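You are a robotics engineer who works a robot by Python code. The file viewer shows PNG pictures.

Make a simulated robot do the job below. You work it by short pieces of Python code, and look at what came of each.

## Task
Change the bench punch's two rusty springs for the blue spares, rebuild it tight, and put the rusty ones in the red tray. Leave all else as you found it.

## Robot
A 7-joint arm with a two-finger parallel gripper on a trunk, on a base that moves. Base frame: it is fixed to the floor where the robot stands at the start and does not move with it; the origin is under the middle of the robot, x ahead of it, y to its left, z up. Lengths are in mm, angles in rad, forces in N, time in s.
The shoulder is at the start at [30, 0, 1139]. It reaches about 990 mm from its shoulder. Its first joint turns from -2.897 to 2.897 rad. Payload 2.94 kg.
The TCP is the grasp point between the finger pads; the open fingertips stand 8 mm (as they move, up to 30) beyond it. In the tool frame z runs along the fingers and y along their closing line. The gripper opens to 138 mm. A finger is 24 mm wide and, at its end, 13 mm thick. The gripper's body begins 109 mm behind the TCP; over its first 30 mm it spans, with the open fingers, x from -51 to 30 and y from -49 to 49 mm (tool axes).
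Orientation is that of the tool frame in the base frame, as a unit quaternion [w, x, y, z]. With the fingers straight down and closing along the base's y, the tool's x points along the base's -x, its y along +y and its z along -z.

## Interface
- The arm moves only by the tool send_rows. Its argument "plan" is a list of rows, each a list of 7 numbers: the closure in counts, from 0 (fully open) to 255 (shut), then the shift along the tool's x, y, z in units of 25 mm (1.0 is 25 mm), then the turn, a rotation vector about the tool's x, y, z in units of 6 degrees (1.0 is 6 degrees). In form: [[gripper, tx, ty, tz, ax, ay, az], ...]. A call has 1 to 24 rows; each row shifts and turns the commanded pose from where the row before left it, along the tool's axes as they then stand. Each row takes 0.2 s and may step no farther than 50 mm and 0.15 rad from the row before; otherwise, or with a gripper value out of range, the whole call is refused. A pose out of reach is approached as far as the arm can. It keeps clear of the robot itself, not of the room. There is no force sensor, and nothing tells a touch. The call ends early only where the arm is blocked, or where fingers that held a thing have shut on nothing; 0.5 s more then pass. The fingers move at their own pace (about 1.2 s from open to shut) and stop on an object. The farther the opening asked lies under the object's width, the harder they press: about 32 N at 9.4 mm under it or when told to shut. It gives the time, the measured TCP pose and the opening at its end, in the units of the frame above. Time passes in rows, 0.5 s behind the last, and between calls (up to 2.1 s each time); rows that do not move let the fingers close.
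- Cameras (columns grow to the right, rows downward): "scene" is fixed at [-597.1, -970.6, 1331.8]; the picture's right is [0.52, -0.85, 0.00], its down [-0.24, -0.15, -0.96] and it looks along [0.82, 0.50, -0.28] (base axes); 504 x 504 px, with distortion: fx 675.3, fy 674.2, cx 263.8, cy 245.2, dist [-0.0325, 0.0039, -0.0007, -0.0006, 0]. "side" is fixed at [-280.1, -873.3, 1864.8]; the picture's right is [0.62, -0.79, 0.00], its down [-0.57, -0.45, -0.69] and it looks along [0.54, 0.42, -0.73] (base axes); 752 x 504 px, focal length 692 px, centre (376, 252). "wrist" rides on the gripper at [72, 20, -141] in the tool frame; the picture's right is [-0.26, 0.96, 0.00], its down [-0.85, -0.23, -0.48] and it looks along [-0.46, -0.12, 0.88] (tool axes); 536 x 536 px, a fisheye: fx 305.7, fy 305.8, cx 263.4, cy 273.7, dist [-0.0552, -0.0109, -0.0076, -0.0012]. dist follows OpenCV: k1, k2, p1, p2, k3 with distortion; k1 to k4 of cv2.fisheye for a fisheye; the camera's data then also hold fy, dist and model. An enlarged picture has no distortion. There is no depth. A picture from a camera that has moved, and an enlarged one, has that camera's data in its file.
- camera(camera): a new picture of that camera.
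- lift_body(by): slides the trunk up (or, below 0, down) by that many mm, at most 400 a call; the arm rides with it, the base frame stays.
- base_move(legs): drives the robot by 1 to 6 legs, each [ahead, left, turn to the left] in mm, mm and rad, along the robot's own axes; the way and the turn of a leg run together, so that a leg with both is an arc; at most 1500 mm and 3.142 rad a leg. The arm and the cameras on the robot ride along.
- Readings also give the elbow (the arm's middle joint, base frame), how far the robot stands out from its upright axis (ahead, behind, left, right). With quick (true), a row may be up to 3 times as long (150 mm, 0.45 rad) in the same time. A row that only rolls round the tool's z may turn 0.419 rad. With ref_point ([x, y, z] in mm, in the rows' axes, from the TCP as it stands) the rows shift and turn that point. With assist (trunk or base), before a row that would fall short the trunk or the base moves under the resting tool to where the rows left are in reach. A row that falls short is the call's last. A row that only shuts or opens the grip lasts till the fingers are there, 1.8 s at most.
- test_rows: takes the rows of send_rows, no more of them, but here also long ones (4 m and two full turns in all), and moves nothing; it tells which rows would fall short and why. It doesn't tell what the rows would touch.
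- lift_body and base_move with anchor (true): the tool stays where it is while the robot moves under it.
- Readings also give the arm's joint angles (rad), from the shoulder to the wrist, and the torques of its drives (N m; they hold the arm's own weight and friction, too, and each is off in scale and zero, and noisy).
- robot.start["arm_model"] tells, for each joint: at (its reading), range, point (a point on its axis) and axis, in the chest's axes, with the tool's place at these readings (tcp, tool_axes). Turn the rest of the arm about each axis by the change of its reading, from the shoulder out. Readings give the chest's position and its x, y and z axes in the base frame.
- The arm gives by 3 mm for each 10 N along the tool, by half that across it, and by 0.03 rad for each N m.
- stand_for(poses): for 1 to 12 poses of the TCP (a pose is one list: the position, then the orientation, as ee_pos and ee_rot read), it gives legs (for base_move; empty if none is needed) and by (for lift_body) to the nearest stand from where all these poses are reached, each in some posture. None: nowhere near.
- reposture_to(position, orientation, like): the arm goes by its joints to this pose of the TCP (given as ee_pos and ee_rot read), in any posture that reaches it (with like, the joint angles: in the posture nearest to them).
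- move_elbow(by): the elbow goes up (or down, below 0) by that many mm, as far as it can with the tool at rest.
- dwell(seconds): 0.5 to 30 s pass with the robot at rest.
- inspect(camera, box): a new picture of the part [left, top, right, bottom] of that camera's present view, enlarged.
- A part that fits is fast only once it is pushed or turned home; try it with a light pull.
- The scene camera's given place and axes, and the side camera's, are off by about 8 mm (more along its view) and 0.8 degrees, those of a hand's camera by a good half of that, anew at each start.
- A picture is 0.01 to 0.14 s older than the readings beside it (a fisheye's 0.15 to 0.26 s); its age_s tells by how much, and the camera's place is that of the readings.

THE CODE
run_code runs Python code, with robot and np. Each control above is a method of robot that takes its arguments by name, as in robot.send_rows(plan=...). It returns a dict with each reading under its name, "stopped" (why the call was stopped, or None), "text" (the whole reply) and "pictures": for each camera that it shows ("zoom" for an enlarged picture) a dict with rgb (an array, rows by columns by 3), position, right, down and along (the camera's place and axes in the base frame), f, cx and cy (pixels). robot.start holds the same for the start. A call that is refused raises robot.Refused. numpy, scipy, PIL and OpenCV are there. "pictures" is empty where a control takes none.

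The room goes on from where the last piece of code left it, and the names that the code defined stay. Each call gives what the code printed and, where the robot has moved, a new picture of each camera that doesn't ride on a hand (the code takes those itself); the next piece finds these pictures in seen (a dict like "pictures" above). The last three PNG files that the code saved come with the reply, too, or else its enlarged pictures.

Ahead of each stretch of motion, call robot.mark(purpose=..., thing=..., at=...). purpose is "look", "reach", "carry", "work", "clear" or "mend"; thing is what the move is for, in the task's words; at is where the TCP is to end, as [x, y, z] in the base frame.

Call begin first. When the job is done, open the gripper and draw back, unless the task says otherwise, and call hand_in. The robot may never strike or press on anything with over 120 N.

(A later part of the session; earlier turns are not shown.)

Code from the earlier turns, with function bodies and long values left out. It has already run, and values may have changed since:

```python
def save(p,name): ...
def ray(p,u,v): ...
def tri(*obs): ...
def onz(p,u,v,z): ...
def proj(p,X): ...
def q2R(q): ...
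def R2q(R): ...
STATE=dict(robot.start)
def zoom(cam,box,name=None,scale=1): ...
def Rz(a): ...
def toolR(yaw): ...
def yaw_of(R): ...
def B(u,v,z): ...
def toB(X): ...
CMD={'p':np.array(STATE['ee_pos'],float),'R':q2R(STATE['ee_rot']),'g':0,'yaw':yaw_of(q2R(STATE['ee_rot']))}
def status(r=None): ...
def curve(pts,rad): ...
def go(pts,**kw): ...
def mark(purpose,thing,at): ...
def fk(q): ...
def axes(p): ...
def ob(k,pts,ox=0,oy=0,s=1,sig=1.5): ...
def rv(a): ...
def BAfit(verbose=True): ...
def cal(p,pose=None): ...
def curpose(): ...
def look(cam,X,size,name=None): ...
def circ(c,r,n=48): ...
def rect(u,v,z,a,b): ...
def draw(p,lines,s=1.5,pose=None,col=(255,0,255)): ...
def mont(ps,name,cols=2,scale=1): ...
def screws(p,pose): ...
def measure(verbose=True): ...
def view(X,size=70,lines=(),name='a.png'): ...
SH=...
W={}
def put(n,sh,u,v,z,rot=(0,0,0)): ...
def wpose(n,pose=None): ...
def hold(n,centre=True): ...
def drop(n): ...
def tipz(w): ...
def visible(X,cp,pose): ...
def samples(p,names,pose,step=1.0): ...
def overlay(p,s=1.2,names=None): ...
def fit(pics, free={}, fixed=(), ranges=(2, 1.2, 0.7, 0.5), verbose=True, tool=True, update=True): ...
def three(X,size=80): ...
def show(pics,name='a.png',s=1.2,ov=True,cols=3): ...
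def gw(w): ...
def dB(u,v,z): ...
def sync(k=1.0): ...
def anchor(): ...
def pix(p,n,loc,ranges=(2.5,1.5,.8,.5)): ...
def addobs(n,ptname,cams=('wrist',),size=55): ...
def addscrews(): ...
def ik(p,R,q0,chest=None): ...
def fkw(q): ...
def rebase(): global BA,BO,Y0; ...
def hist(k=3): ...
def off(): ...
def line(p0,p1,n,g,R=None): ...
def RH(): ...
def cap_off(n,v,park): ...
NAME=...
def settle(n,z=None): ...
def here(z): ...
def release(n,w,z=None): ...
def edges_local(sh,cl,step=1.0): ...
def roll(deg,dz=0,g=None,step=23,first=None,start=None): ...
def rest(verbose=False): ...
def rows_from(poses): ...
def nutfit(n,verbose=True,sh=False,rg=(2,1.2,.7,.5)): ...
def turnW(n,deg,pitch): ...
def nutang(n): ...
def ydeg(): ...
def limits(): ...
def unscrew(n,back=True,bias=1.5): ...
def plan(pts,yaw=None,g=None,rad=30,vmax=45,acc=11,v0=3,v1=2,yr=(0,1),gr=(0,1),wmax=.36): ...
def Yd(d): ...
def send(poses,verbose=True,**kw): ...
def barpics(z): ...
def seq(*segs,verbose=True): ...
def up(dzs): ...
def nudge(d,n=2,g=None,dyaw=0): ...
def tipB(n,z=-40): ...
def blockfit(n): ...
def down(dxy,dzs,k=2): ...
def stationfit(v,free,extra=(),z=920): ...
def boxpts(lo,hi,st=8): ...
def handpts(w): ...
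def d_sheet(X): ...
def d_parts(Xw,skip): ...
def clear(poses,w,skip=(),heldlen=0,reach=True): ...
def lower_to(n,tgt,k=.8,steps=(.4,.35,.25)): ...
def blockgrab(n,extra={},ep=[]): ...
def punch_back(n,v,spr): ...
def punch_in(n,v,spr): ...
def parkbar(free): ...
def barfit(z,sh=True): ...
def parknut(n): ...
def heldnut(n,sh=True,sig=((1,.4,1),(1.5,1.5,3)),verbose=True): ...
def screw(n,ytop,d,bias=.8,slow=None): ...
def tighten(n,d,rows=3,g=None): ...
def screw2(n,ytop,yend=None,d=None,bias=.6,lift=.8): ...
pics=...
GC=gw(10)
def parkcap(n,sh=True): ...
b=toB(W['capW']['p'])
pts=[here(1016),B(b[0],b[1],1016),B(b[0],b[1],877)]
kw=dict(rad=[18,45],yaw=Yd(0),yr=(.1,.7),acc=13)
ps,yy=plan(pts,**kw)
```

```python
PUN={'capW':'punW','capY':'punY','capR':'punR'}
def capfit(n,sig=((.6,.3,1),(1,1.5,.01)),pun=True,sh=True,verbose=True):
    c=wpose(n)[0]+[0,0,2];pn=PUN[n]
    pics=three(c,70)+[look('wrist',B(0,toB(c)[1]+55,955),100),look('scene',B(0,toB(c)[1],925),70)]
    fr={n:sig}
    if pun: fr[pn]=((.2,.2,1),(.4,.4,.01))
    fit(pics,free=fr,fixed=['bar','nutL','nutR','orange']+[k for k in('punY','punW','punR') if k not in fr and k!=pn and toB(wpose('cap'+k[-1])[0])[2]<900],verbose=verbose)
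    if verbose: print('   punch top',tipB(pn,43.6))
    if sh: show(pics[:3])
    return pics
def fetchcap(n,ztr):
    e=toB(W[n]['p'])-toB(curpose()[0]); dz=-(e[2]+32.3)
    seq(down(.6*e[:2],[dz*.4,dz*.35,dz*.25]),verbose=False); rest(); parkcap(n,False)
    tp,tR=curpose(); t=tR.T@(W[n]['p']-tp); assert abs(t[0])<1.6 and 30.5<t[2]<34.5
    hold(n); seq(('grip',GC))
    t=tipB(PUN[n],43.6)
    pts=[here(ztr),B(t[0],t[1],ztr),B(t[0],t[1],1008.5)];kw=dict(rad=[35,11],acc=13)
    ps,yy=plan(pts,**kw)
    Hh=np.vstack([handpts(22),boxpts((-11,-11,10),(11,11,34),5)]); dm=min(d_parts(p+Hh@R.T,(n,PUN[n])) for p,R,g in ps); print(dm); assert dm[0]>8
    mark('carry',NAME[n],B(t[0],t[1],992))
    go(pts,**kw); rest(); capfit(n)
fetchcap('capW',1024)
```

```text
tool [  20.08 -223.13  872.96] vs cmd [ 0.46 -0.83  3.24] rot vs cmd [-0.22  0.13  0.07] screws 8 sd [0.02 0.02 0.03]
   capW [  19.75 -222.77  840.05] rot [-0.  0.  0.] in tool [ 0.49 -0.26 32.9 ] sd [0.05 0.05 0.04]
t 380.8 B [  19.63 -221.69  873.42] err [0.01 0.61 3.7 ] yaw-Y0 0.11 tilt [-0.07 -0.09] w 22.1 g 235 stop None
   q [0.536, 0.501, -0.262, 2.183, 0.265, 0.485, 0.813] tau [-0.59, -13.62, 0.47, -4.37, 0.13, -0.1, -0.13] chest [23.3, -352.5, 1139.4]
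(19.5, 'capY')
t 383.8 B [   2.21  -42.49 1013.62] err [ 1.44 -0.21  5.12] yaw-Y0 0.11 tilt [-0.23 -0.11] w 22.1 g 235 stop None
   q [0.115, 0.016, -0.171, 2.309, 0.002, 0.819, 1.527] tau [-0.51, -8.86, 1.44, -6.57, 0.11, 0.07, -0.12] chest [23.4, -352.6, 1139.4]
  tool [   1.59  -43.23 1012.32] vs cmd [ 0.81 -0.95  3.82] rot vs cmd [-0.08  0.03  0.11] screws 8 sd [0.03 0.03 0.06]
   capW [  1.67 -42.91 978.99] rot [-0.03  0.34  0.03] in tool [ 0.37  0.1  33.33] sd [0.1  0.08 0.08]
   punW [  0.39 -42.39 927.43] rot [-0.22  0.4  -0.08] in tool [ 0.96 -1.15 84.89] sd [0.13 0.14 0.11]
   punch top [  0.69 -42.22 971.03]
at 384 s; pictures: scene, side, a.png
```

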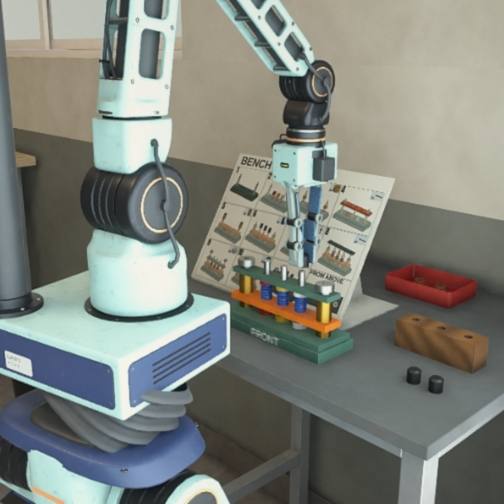

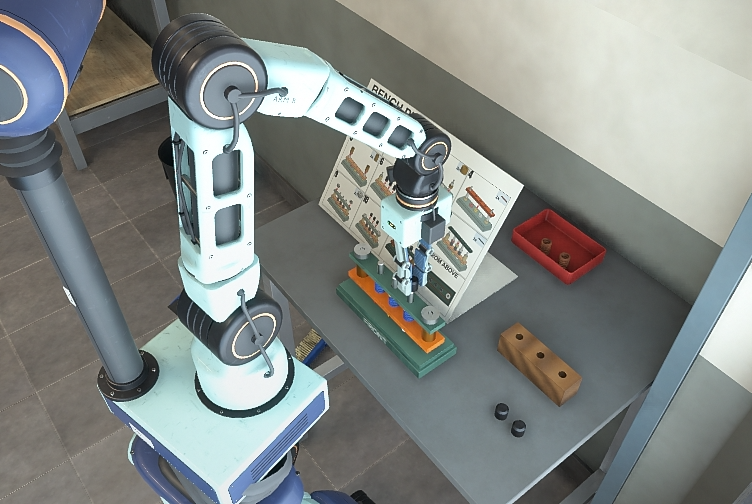

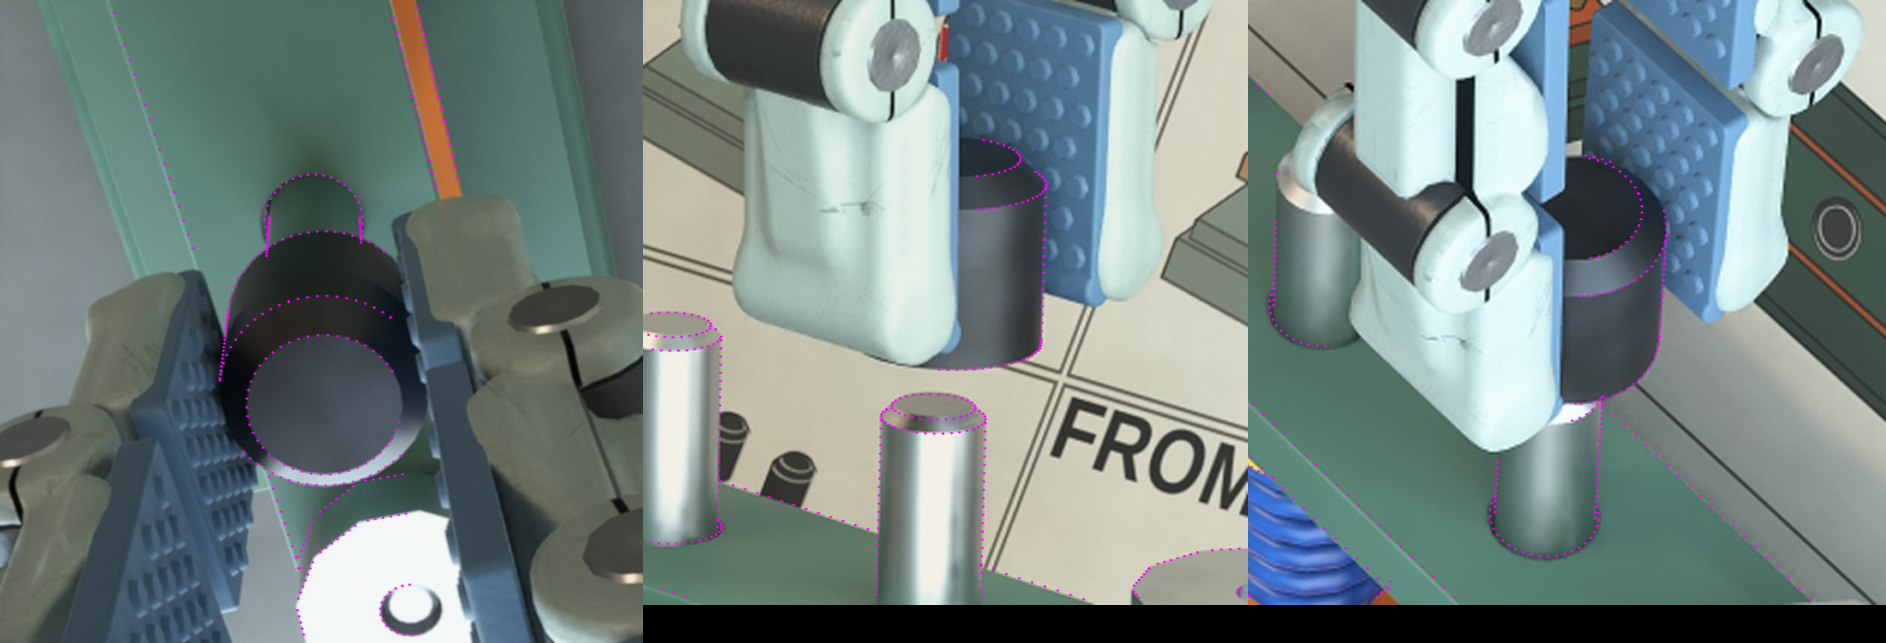

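```python
t=tipB('punW',43.6)
lower_to('capW',(t[0]-.1,t[1],959.5),k=.7,steps=(.15,.2,.25,.25,.15)); capfit('capW');
```

```text
t 385.6 B [  0.17 -43.81 994.22] err [ 0.15 -2.01  5.22] yaw-Y0 0.11 tilt [-0.07 -0.09] w 22.1 g 235 stop None
   q [0.117, 0.051, -0.171, 2.337, 0.01, 0.756, 1.518] tau [-0.99, -6.33, 1.58, -4.96, -0.02, -0.14, -0.06] chest [23.3, -352.9, 1139.0]
  tool [  0.36 -42.98 993.97] vs cmd [ 0.33 -1.17  4.96] rot vs cmd [-0.07 -0.06  0.05] screws 8 sd [0.03 0.03 0.06]
   capW [  0.43 -42.62 960.64] rot [ 0.04  0.41 -0.02] in tool [ 0.4   0.04 33.33] sd [0.1  0.08 0.07]
   punW [  0.4  -42.42 927.34] rot [-0.13  0.41 -0.08] in tool [ 0.63 -0.02 66.63] sd [0.13 0.14 0.13]
   punch top [  0.71 -42.32 970.94]
at 386 s; pictures: scene, side, a.png
```

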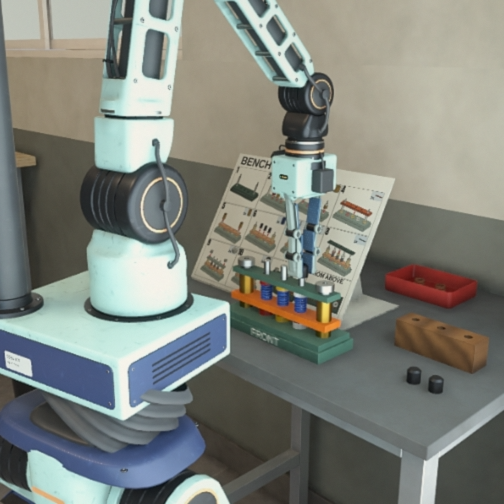

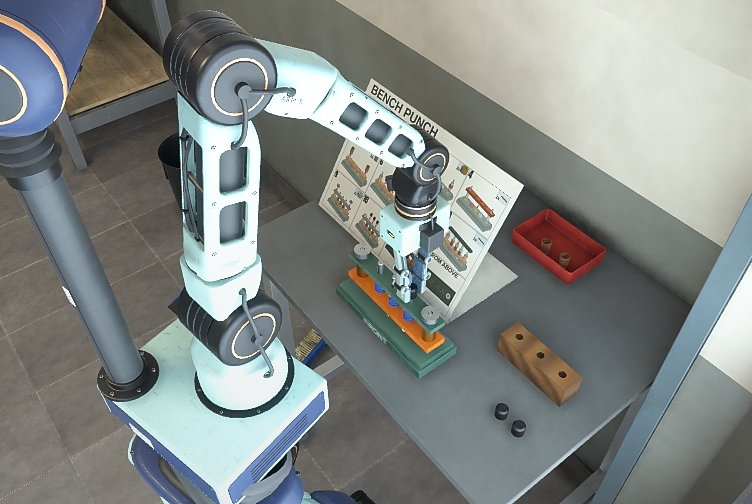

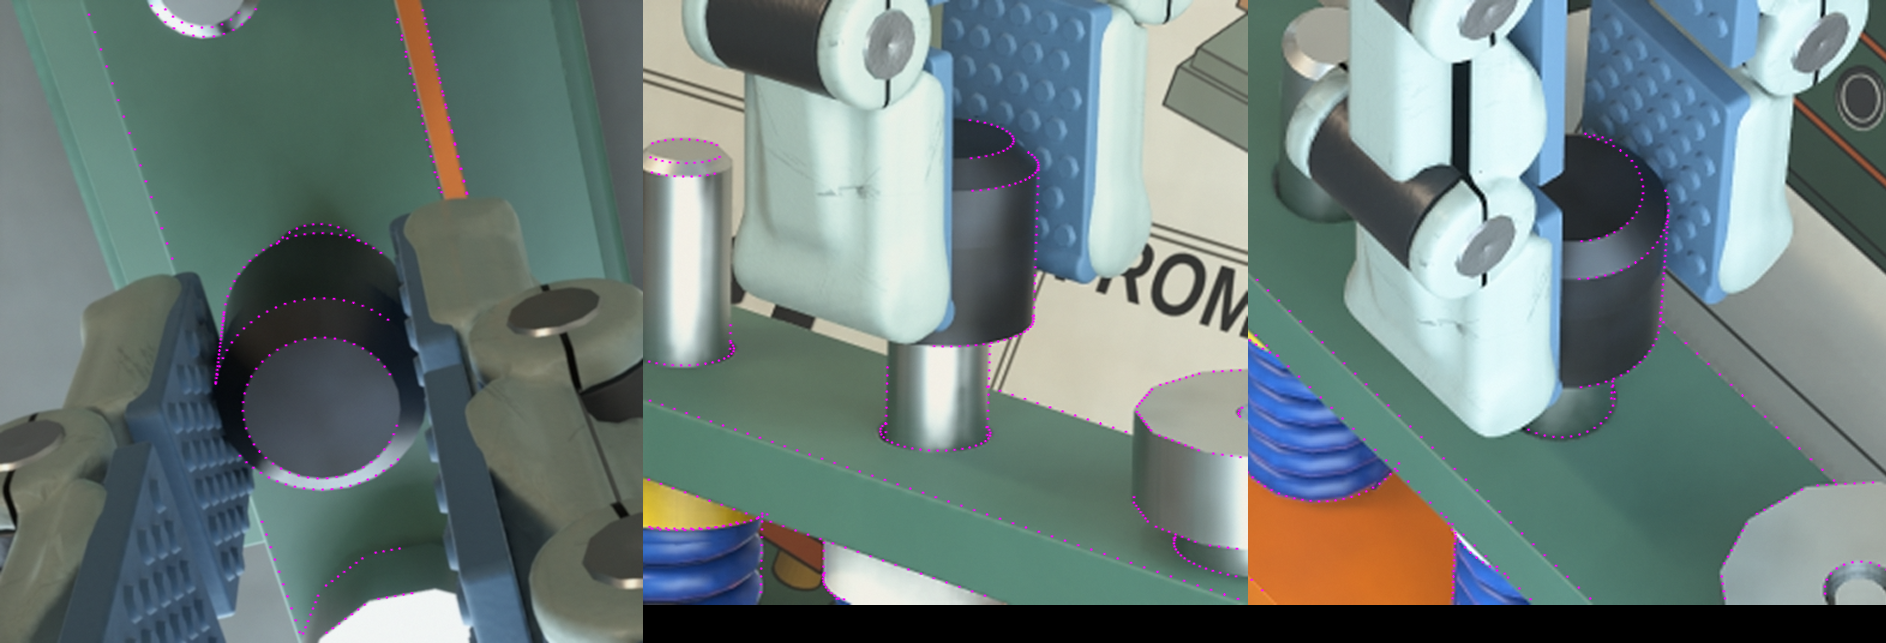

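```python
mark('work',NAME['capW'],B(.5,-42.3,992))
ZFREE=toB(CMD['p'])[2]
seq(down((0,.3),[2,2,1.5])); rest(); capfit('capW');
```

```text
t 387.0 B [  0.49 -42.6  994.12] err [ 0.47 -1.1  10.62] yaw-Y0 0.11 tilt [ 0.02 -0.16] w 22.1 g 235 stop None
   q [0.117, 0.056, -0.171, 2.335, 0.012, 0.75, 1.518] tau [-0.7, -2.26, 1.44, -2.43, 0.17, -0.74, -0.11] chest [22.2, -352.7, 1139.9]
  tool [  0.74 -42.71 992.76] vs cmd [ 0.71 -1.21  9.25] rot vs cmd [-0.1  -0.11  0.05] screws 8 sd [0.03 0.03 0.06]
   capW [  0.86 -42.31 959.52] rot [ 0.07  0.44 -0.02] in tool [ 0.46  0.06 33.24] sd [0.1  0.08 0.07]
   punW [  0.5  -42.49 927.34] rot [ 0.    0.51 -0.08] in tool [ 0.33 -0.37 65.41] sd [0.14 0.14 0.13]
   punch top [  0.88 -42.49 970.94]
at 388 s; pictures: scene, side, a.png
```

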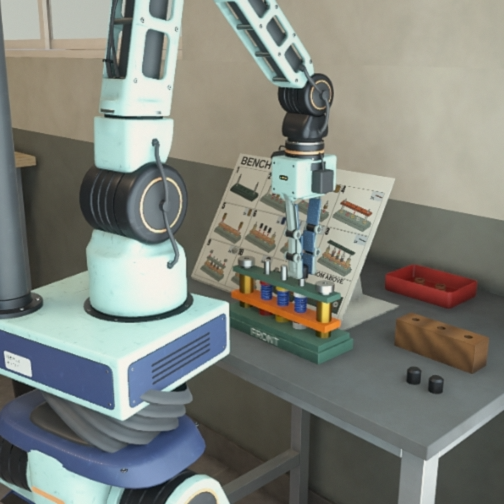

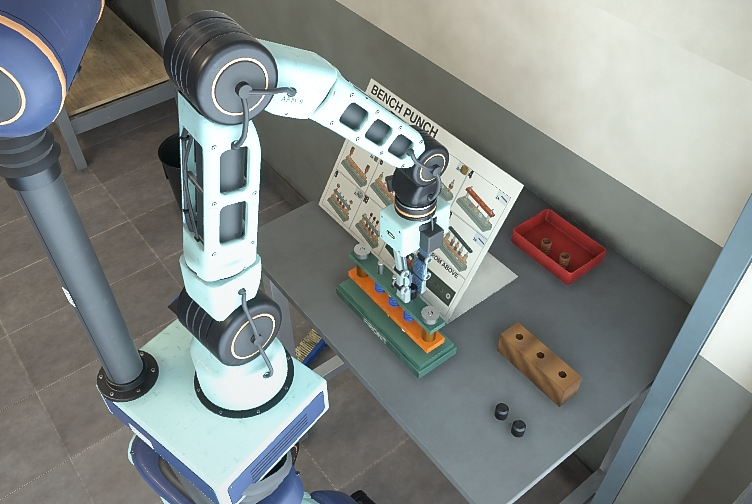

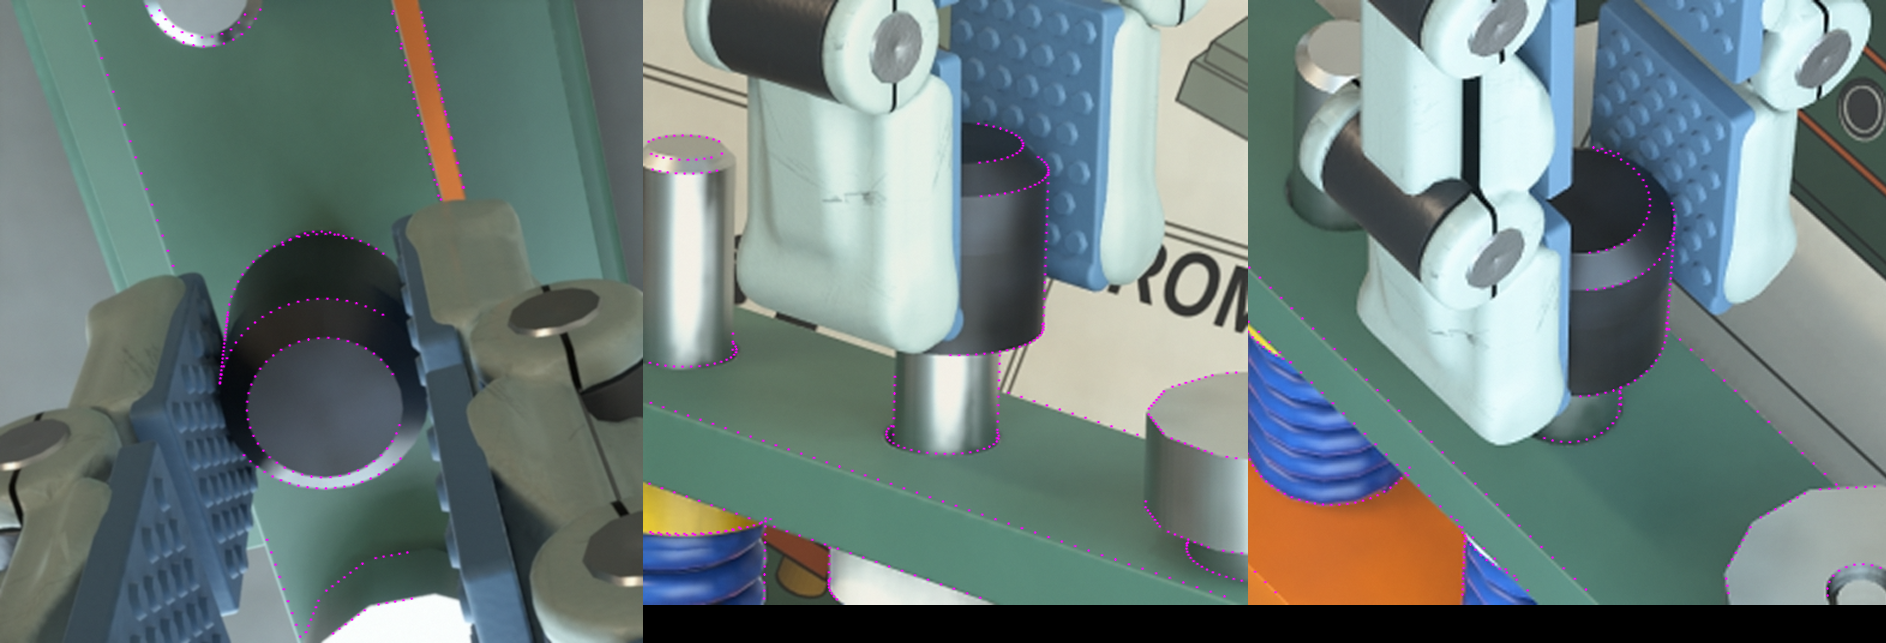

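```python
seq(up([3,2.5,1.5])); rest(); capfit('capW');
```

```text
t 388.6 B [ -0.79 -41.99 994.02] err [-0.81 -0.49  3.52] yaw-Y0 0.11 tilt [-0.23 -0.11] w 22.1 g 235 stop None
   q [0.115, 0.051, -0.169, 2.337, 0.009, 0.756, 1.524] tau [-0.63, -8.87, 1.25, -6.89, 0.2, 0.05, -0.11] chest [22.6, -352.0, 1139.6]
  tool [ -0.09 -42.08 993.11] vs cmd [-0.11 -0.58  2.6 ] rot vs cmd [-0.1   0.04  0.09] screws 8 sd [0.03 0.03 0.06]
   capW [ -0.04 -41.75 959.83] rot [-0.06  0.56  0.01] in tool [ 0.39  0.07 33.28] sd [0.1  0.08 0.07]
   punW [ -0.09 -41.98 927.52] rot [-0.53  0.11 -0.08] in tool [ 0.22  0.04 65.59] sd [0.14 0.15 0.13]
   punch top [ -0.01 -41.58 971.11]
at 389 s; pictures: scene, side, a.png
```

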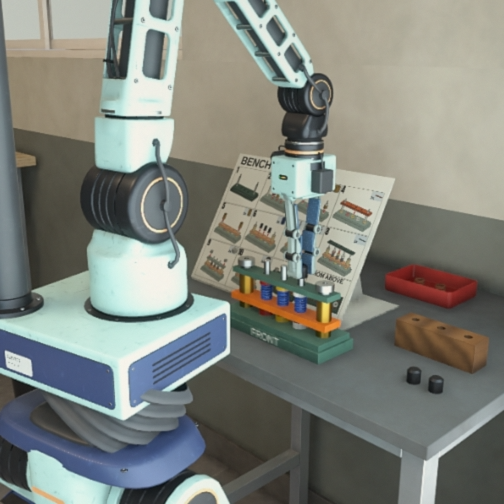

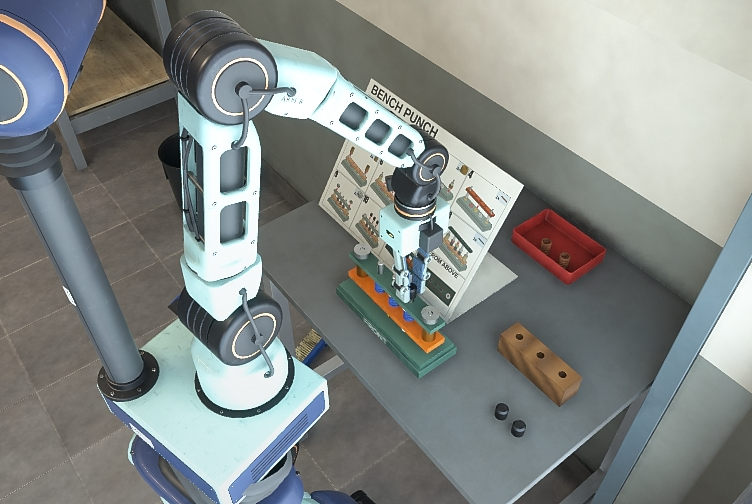

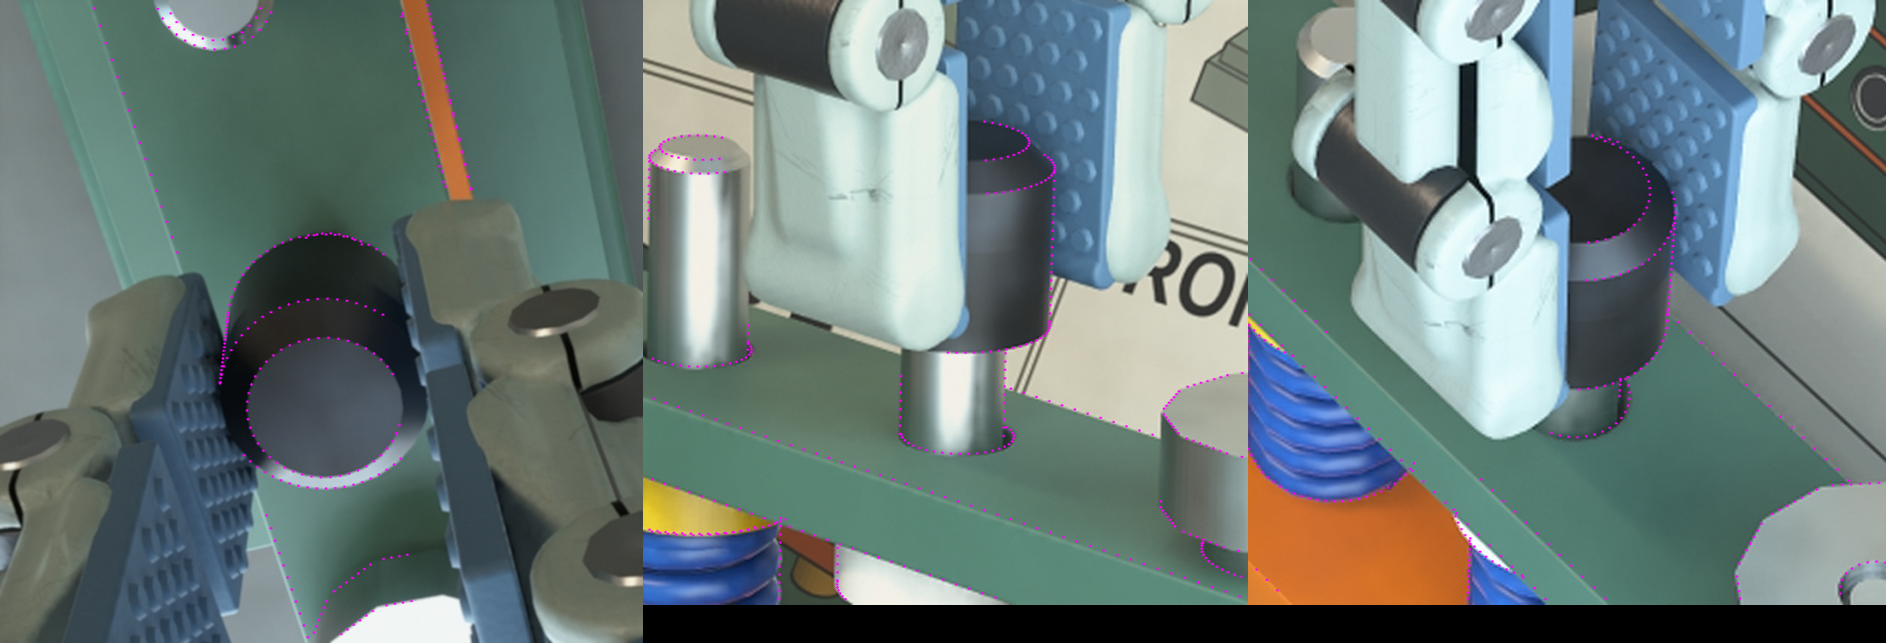

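```python
seq(up([1.2])); rest(True); capfit('capW');
```

```text
t 389.4 B [ -0.99 -42.04 994.12] err [-1.01 -0.53  2.42] yaw-Y0 0.11 tilt [-0.23 -0.11] w 22.1 g 235 stop None
   q [0.115, 0.049, -0.169, 2.339, 0.009, 0.756, 1.524] tau [-1.14, -10.59, 1.41, -7.28, -0.01, 0.0, -0.02] chest [22.7, -352.0, 1139.6]
t 389.9 B [ -0.99 -42.04 994.12] err [-1.01 -0.53  2.42] yaw-Y0 0.11 tilt [-0.07 -0.09] w 22.1 g 235 stop None
   q [0.115, 0.049, -0.169, 2.339, 0.009, 0.756, 1.522] tau [-0.95, -9.81, 1.53, -8.29, 0.05, -0.05, -0.11] chest [22.7, -352.0, 1139.7]
  tool [ -0.23 -42.07 993.49] vs cmd [-0.25 -0.57  1.78] rot vs cmd [-0.08  0.03  0.09] screws 8 sd [0.03 0.03 0.06]
   capW [ -0.2  -41.74 960.18] rot [-0.01  0.58  0.01] in tool [ 0.38  0.05 33.31] sd [0.1  0.08 0.07]
   punW [ -0.3  -41.85 927.86] rot [-0.4   0.27 -0.08] in tool [ 0.31 -0.03 65.64] sd [0.13 0.14 0.13]
   punch top [ -0.09 -41.55 971.45]
at 390 s; pictures: scene, side, a.png
```

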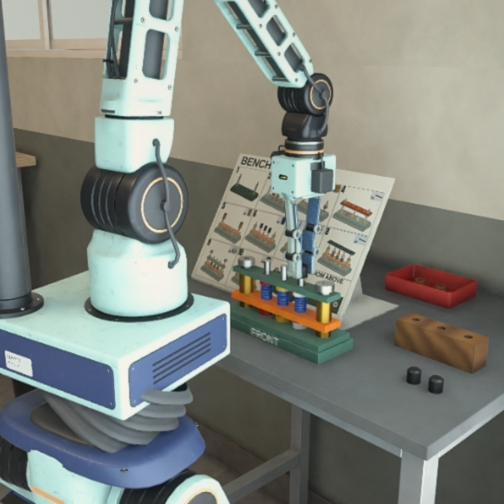

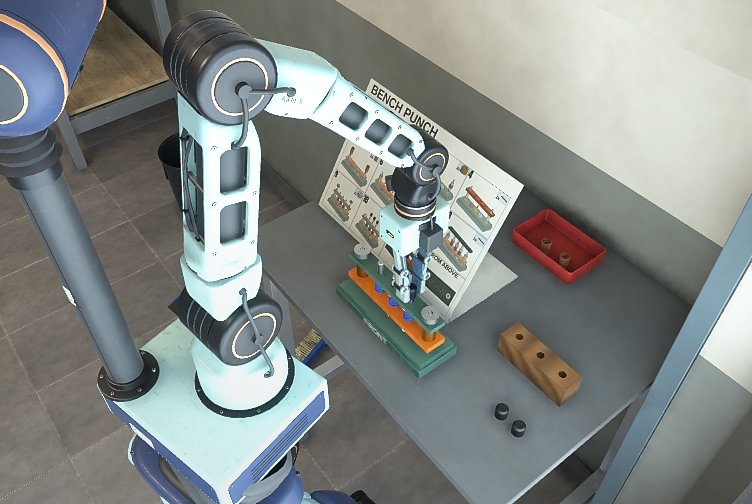

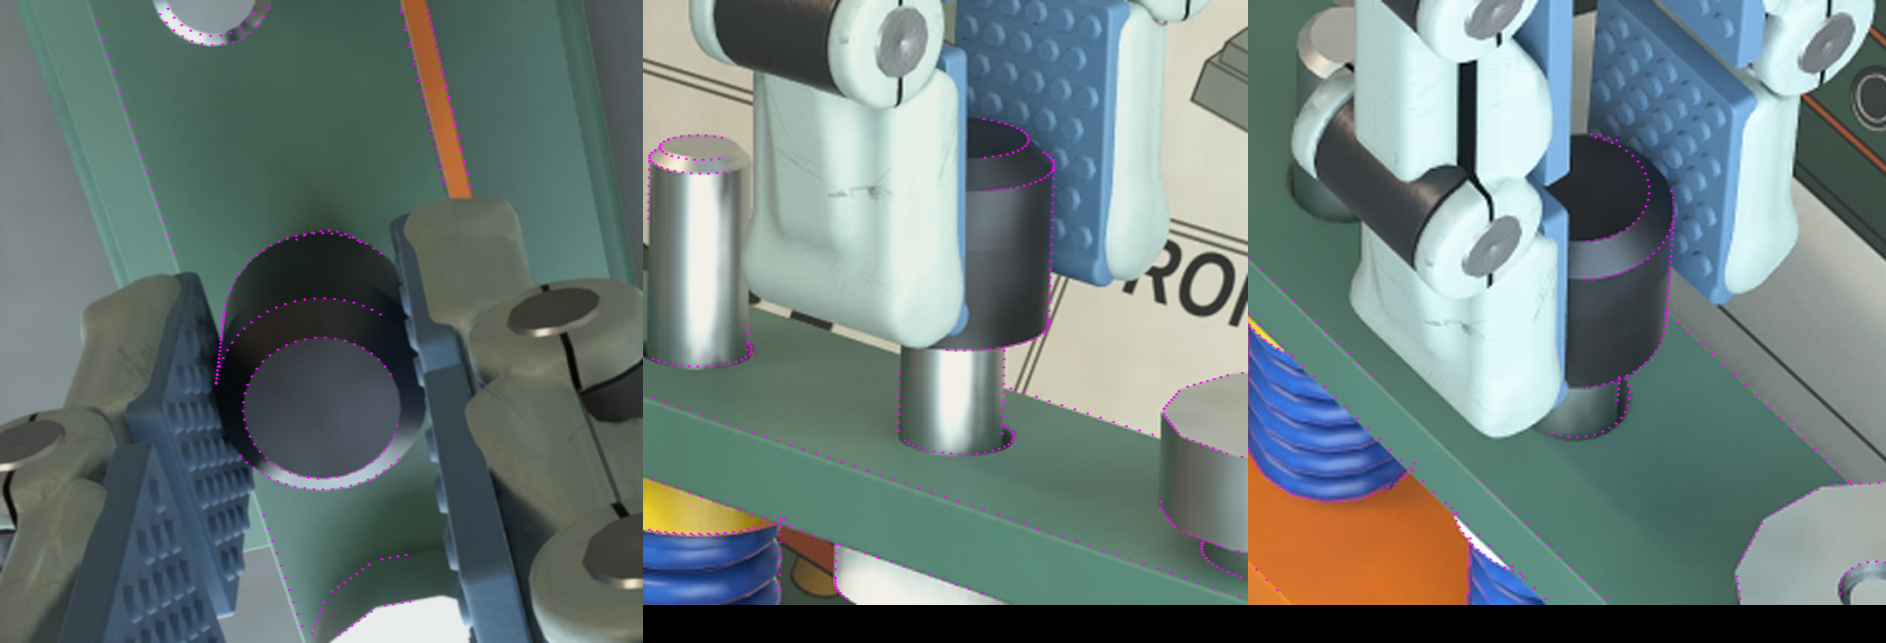

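```python
def nextcap(prev,n):
    settle(prev,959.6); W[PUN[prev]]['p'][2]=927.45
    mark('clear',NAME[prev],CMD['p']); seq(('grip',gw(40)),verbose=False)
    b=toB(W[n]['p']); zo=-off()[2]
    pts=[here(1030),B(b[0],b[1],1030),B(b[0],b[1],876)];kw=dict(rad=[14,45],acc=13)
    ps,yy=plan(pts,**kw); Hh=handpts(40); dm=min(d_parts(p+Hh@R.T,(n,)) for p,R,g in ps); print(dm); assert dm[0]>6
    mark('reach',NAME[n],B(b[0],b[1],872.3))
    go(pts,**kw); rest()
    c=W[prev]['p']+[0,0,5]; pics=[look('scene',c,70),look('side',c,70),look('scene',c-[0,0,40],70)]
    fit(pics,free={prev:((.5,.5,1),(.5,.5,.01)),PUN[prev]:((.2,.2,1),(.4,.4,.01))},fixed=['bar'])
    parkcap(n)
print(W['punW']['p'],toB(W['punW']['p']))
nextcap('capW','capY')
```

```text
[ 357.41 -439.19  927.33] [ -0.3  -41.85 927.86]
(8.8, 'capW')
t 394.2 B [  19.13 -264.23  880.02] err [-0.25 -0.46  4.02] yaw-Y0 0.11 tilt [-0.23 -0.11] w 39.8 g 180 stop None
   q [0.602, 0.525, -0.295, 2.11, 0.281, 0.543, 0.714] tau [-0.6, -14.7, 0.37, -4.61, 0.12, -0.1, -0.13] chest [22.4, -351.9, 1139.6]
  tool [  19.32 -264.58  879.71] vs cmd [-0.07 -0.81  3.71] rot vs cmd [-0.12  0.06  0.12] screws 8 sd [0.23 0.19 0.1 ]
   capW [ -0.13 -41.9  959.66] rot [-0.04  0.13  0.01] in tool [222.55 -19.07 -80.39] sd [0.1  0.1  0.07]
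   punW [ -0.2  -41.91 927.36] rot [-0.24  0.34 -0.08] in tool [222.61 -19.1  -48.09] sd [0.13 0.13 0.13]
  tool [  19.21 -264.95  879.55] vs cmd [-0.18 -1.18  3.55] rot vs cmd [-0.24  0.13  0.  ] screws 8 sd [0.03 0.02 0.03]
   capY [  19.37 -263.74  839.84] rot [-0.    0.   -0.06] in tool [ 1.38  0.25 39.71] sd [0.05 0.05 0.04]
at 395 s; pictures: scene, side, a.png
```

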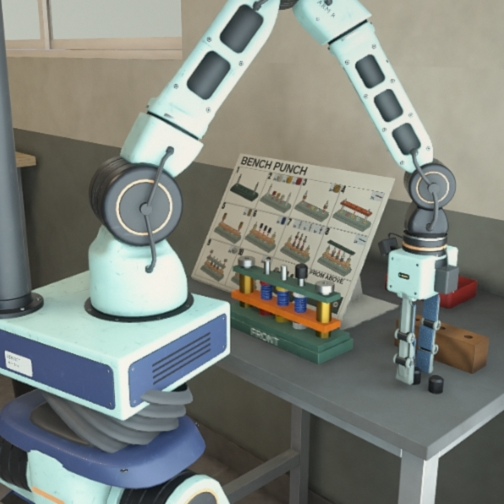

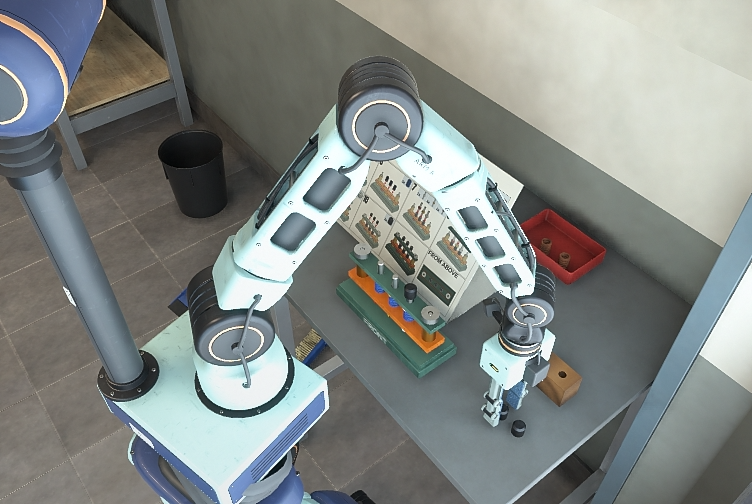

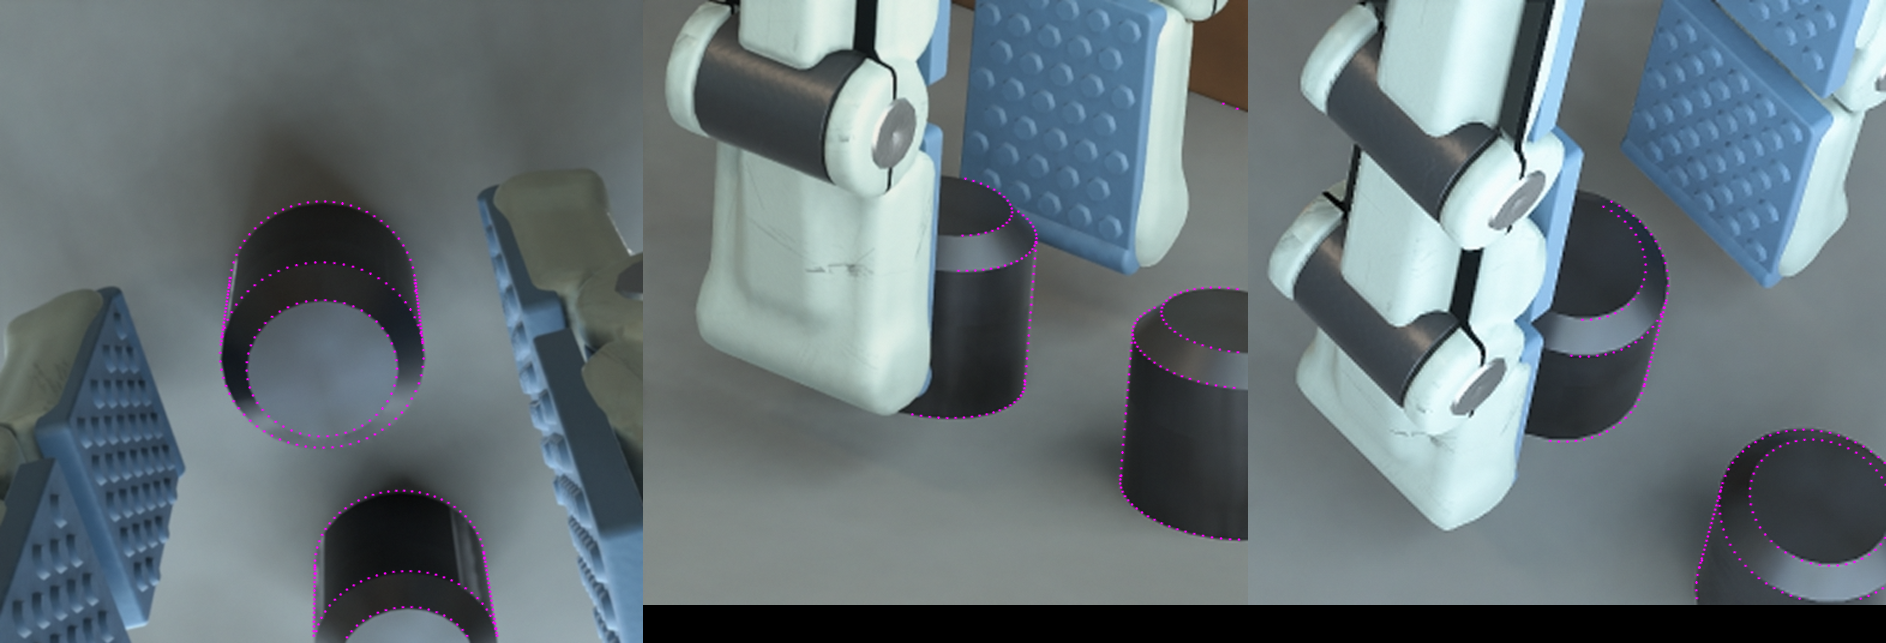

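```python
fetchcap('capY',1030)
```

```text
tool [  19.28 -264.94  872.05] vs cmd [-0.2  -1.9   3.46] rot vs cmd [-0.26  0.14  0.  ] screws 8 sd [0.03 0.02 0.03]
   capY [  19.37 -263.74  839.84] rot [-0.    0.   -0.06] in tool [ 1.34  0.17 32.21] sd [0.05 0.05 0.04]
t 396.8 B [  20.56 -264.6   874.12] err [ 1.08 -1.55  5.54] yaw-Y0 0.11 tilt [-0.07 -0.09] w 22.0 g 235 stop None
   q [0.609, 0.543, -0.286, 2.11, 0.29, 0.524, 0.705] tau [-1.0, -14.66, 0.51, -4.86, 0.03, -0.01, -0.1] chest [22.5, -351.9, 1139.6]
(14.3, 'capW')
t 400.5 B [  -0.19   -2.41 1012.82] err [-0.49 -2.09  4.32] yaw-Y0 0.11 tilt [-0.07 -0.09] w 22.0 g 235 stop None
   q [0.056, 0.012, -0.099, 2.311, 0.0, 0.82, 1.66] tau [-0.67, -8.16, 1.37, -6.43, 0.03, -0.1, -0.06] chest [22.5, -351.9, 1139.6]
  tool [  -0.21   -2.11 1012.51] vs cmd [-0.52 -1.78  4.01] rot vs cmd [-0.1   0.03  0.08] screws 8 sd [0.04 0.03 0.06]
   capY [ -0.12  -1.07 980.09] rot [0.05 0.12 0.02] in tool [ 1.1   0.11 32.42] sd [0.1  0.08 0.07]
   punY [  0.19  -0.46 927.28] rot [-0.48  0.55 -0.  ] in tool [ 1.8   0.45 85.23] sd [0.13 0.14 0.08]
   punch top [  0.61  -0.09 970.87]
at 401 s; pictures: scene, side, a.png
```

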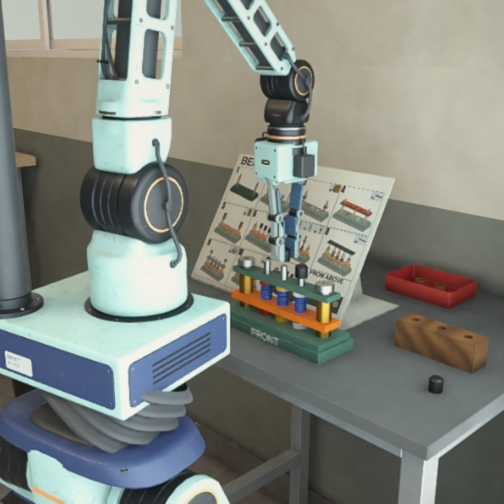

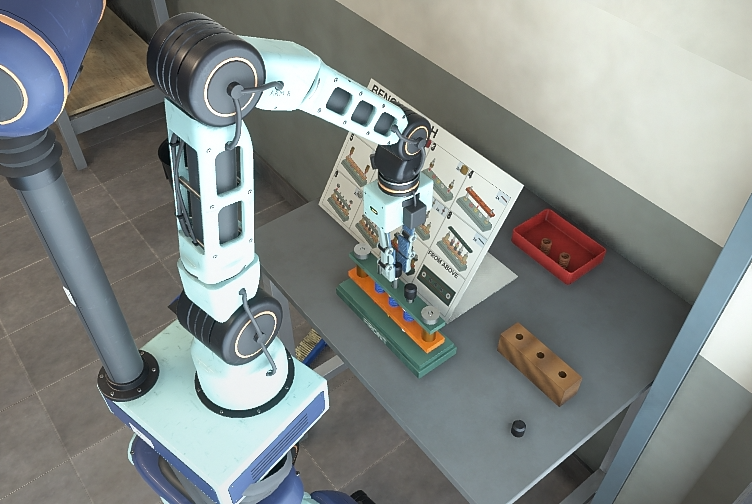

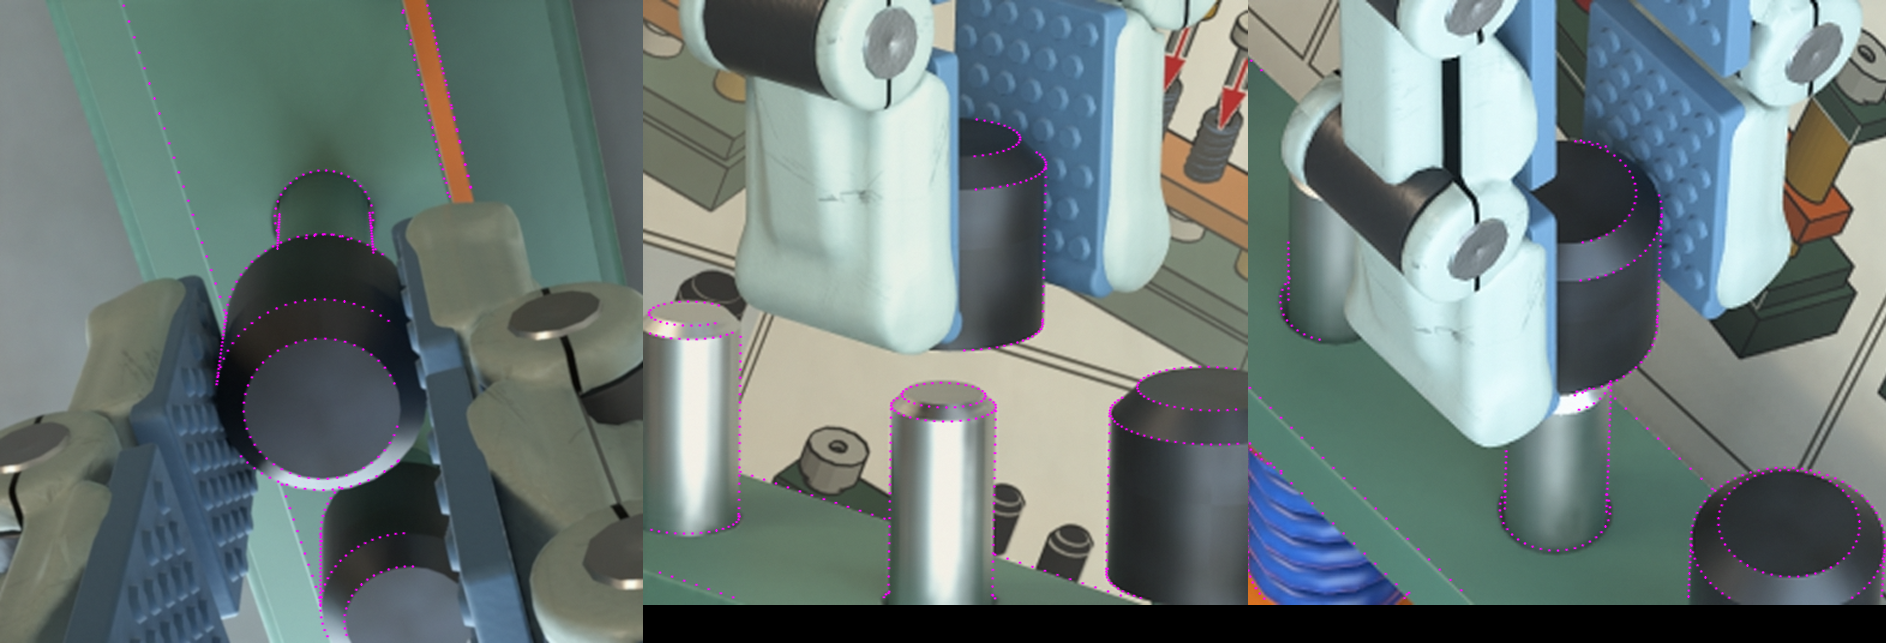

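```python
def presscap(n):
    t=tipB(PUN[n],43.6); e=np.array([t[0]-.1,t[1],962])-toB(wpose(n)[0]); z0=(np.array(STATE['ee_pos'])-CMD['p'])[2]
    NEU[n]=-off()[2]; TAU[n]=np.array(STATE['joint torques'])
    seq(down(.75*e[:2],[-e[2]*s for s in(.15,.22,.28,.22,.13)]),verbose=False)
    z1=(np.array(STATE['ee_pos'])-CMD['p'])[2]; print('lag',z1-z0); assert z1-z0<4
    mark('work',NAME[n],B(t[0],t[1],992))
    seq(down((0,0),[2.5,2.2,2,1.3])); rest(); capfit(n)
NEU={};TAU={}
presscap('capY')
```

```text
lag -1.910821465698291
t 403.2 B [  0.64  -1.18 992.42] err [-0.13 -1.58 10.01] yaw-Y0 0.11 tilt [ 0.02 -0.16] w 22.0 g 235 stop None
   q [0.054, 0.059, -0.098, 2.334, 0.003, 0.749, 1.658] tau [-0.54, -3.06, 1.5, -2.64, 0.22, -0.48, -0.08] chest [22.6, -353.1, 1138.7]
  tool [  0.3   -1.29 991.89] vs cmd [-0.48 -1.7   9.48] rot vs cmd [-0.11 -0.08  0.09] screws 8 sd [0.04 0.03 0.06]
   capY [  0.38  -0.23 959.57] rot [0.02 0.35 0.03] in tool [ 1.13  0.04 32.32] sd [0.1  0.08 0.07]
   punY [  0.22  -0.42 927.29] rot [-0.46  0.54 -0.  ] in tool [ 1.   -0.17 64.6 ] sd [0.13 0.14 0.13]
   punch top [  0.62  -0.07 970.89]
at 404 s; pictures: scene, side, a.png
```

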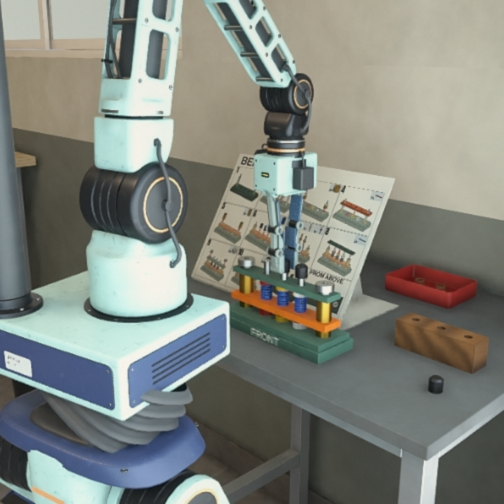

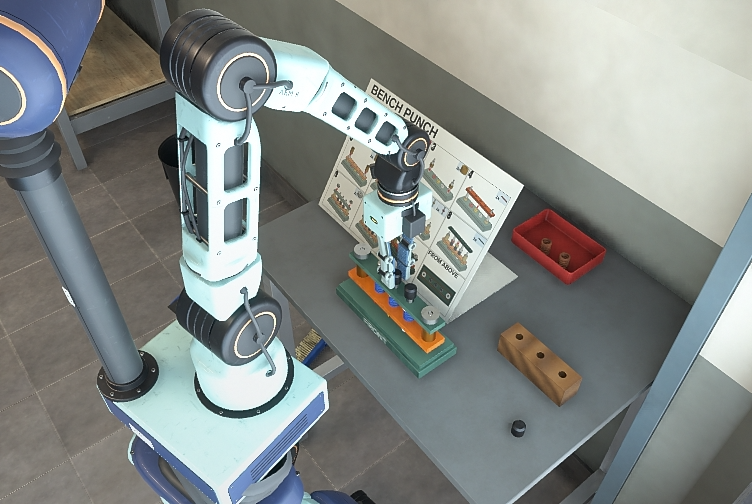

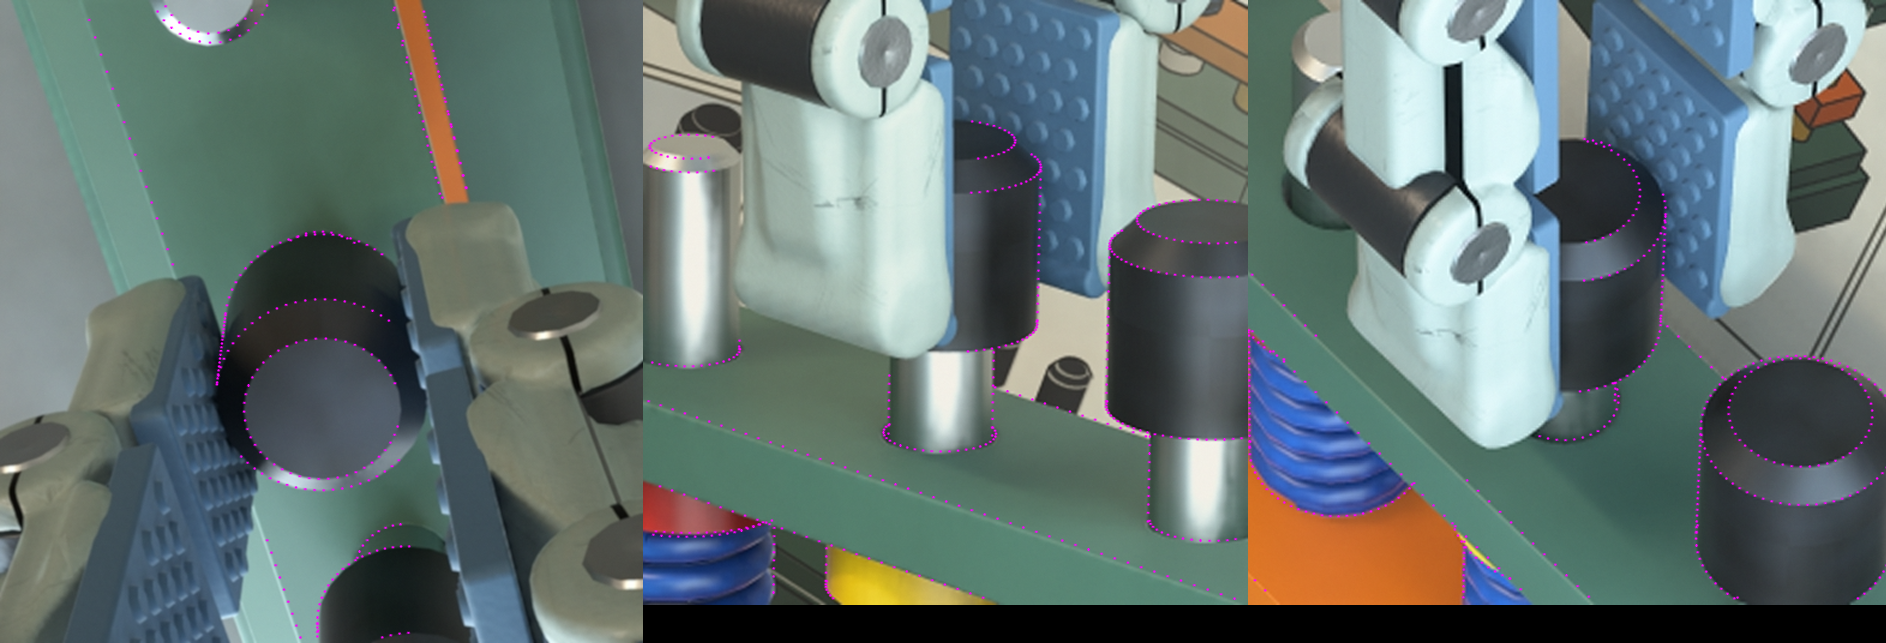

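```python
seq(up([3.2,2.8,1.8])); rest(True); capfit('capY'); print(TAU)
```

```text
t 404.5 B [  0.74  -0.74 992.62] err [-0.03 -1.15  2.41] yaw-Y0 0.11 tilt [-0.05 -0.25] w 22.0 g 235 stop None
   q [0.052, 0.056, -0.098, 2.334, 0.002, 0.754, 1.663] tau [-0.48, -9.43, 1.54, -6.46, 0.29, 0.07, -0.09] chest [23.7, -352.7, 1137.9]
t 405.0 B [  0.04  -0.4  992.92] err [-0.73 -0.81  2.71] yaw-Y0 0.11 tilt [-0.14 -0.18] w 22.0 g 235 stop None
   q [0.054, 0.056, -0.098, 2.334, 0.003, 0.754, 1.658] tau [-1.17, -8.72, 1.87, -6.78, 0.23, -0.14, -0.1] chest [23.6, -352.6, 1138.1]
  tool [  0.27  -0.77 992.54] vs cmd [-0.51 -1.18  2.33] rot vs cmd [-0.17  0.08  0.08] screws 8 sd [0.04 0.03 0.06]
   capY [  0.25   0.24 960.23] rot [-0.11  0.57  0.02] in tool [ 1.11  0.03 32.31] sd [0.1  0.08 0.07]
   punY [  0.01  -0.15 927.97] rot [-0.6   0.42  0.  ] in tool [ 0.81 -0.17 64.57] sd [0.14 0.14 0.13]
   punch top [  0.33   0.3  971.57]
{'capY': array([-0.64, -8.62,  1.4 , -6.32,  0.04, -0.01, -0.08])}
at 405 s; pictures: scene, side, a.png
```

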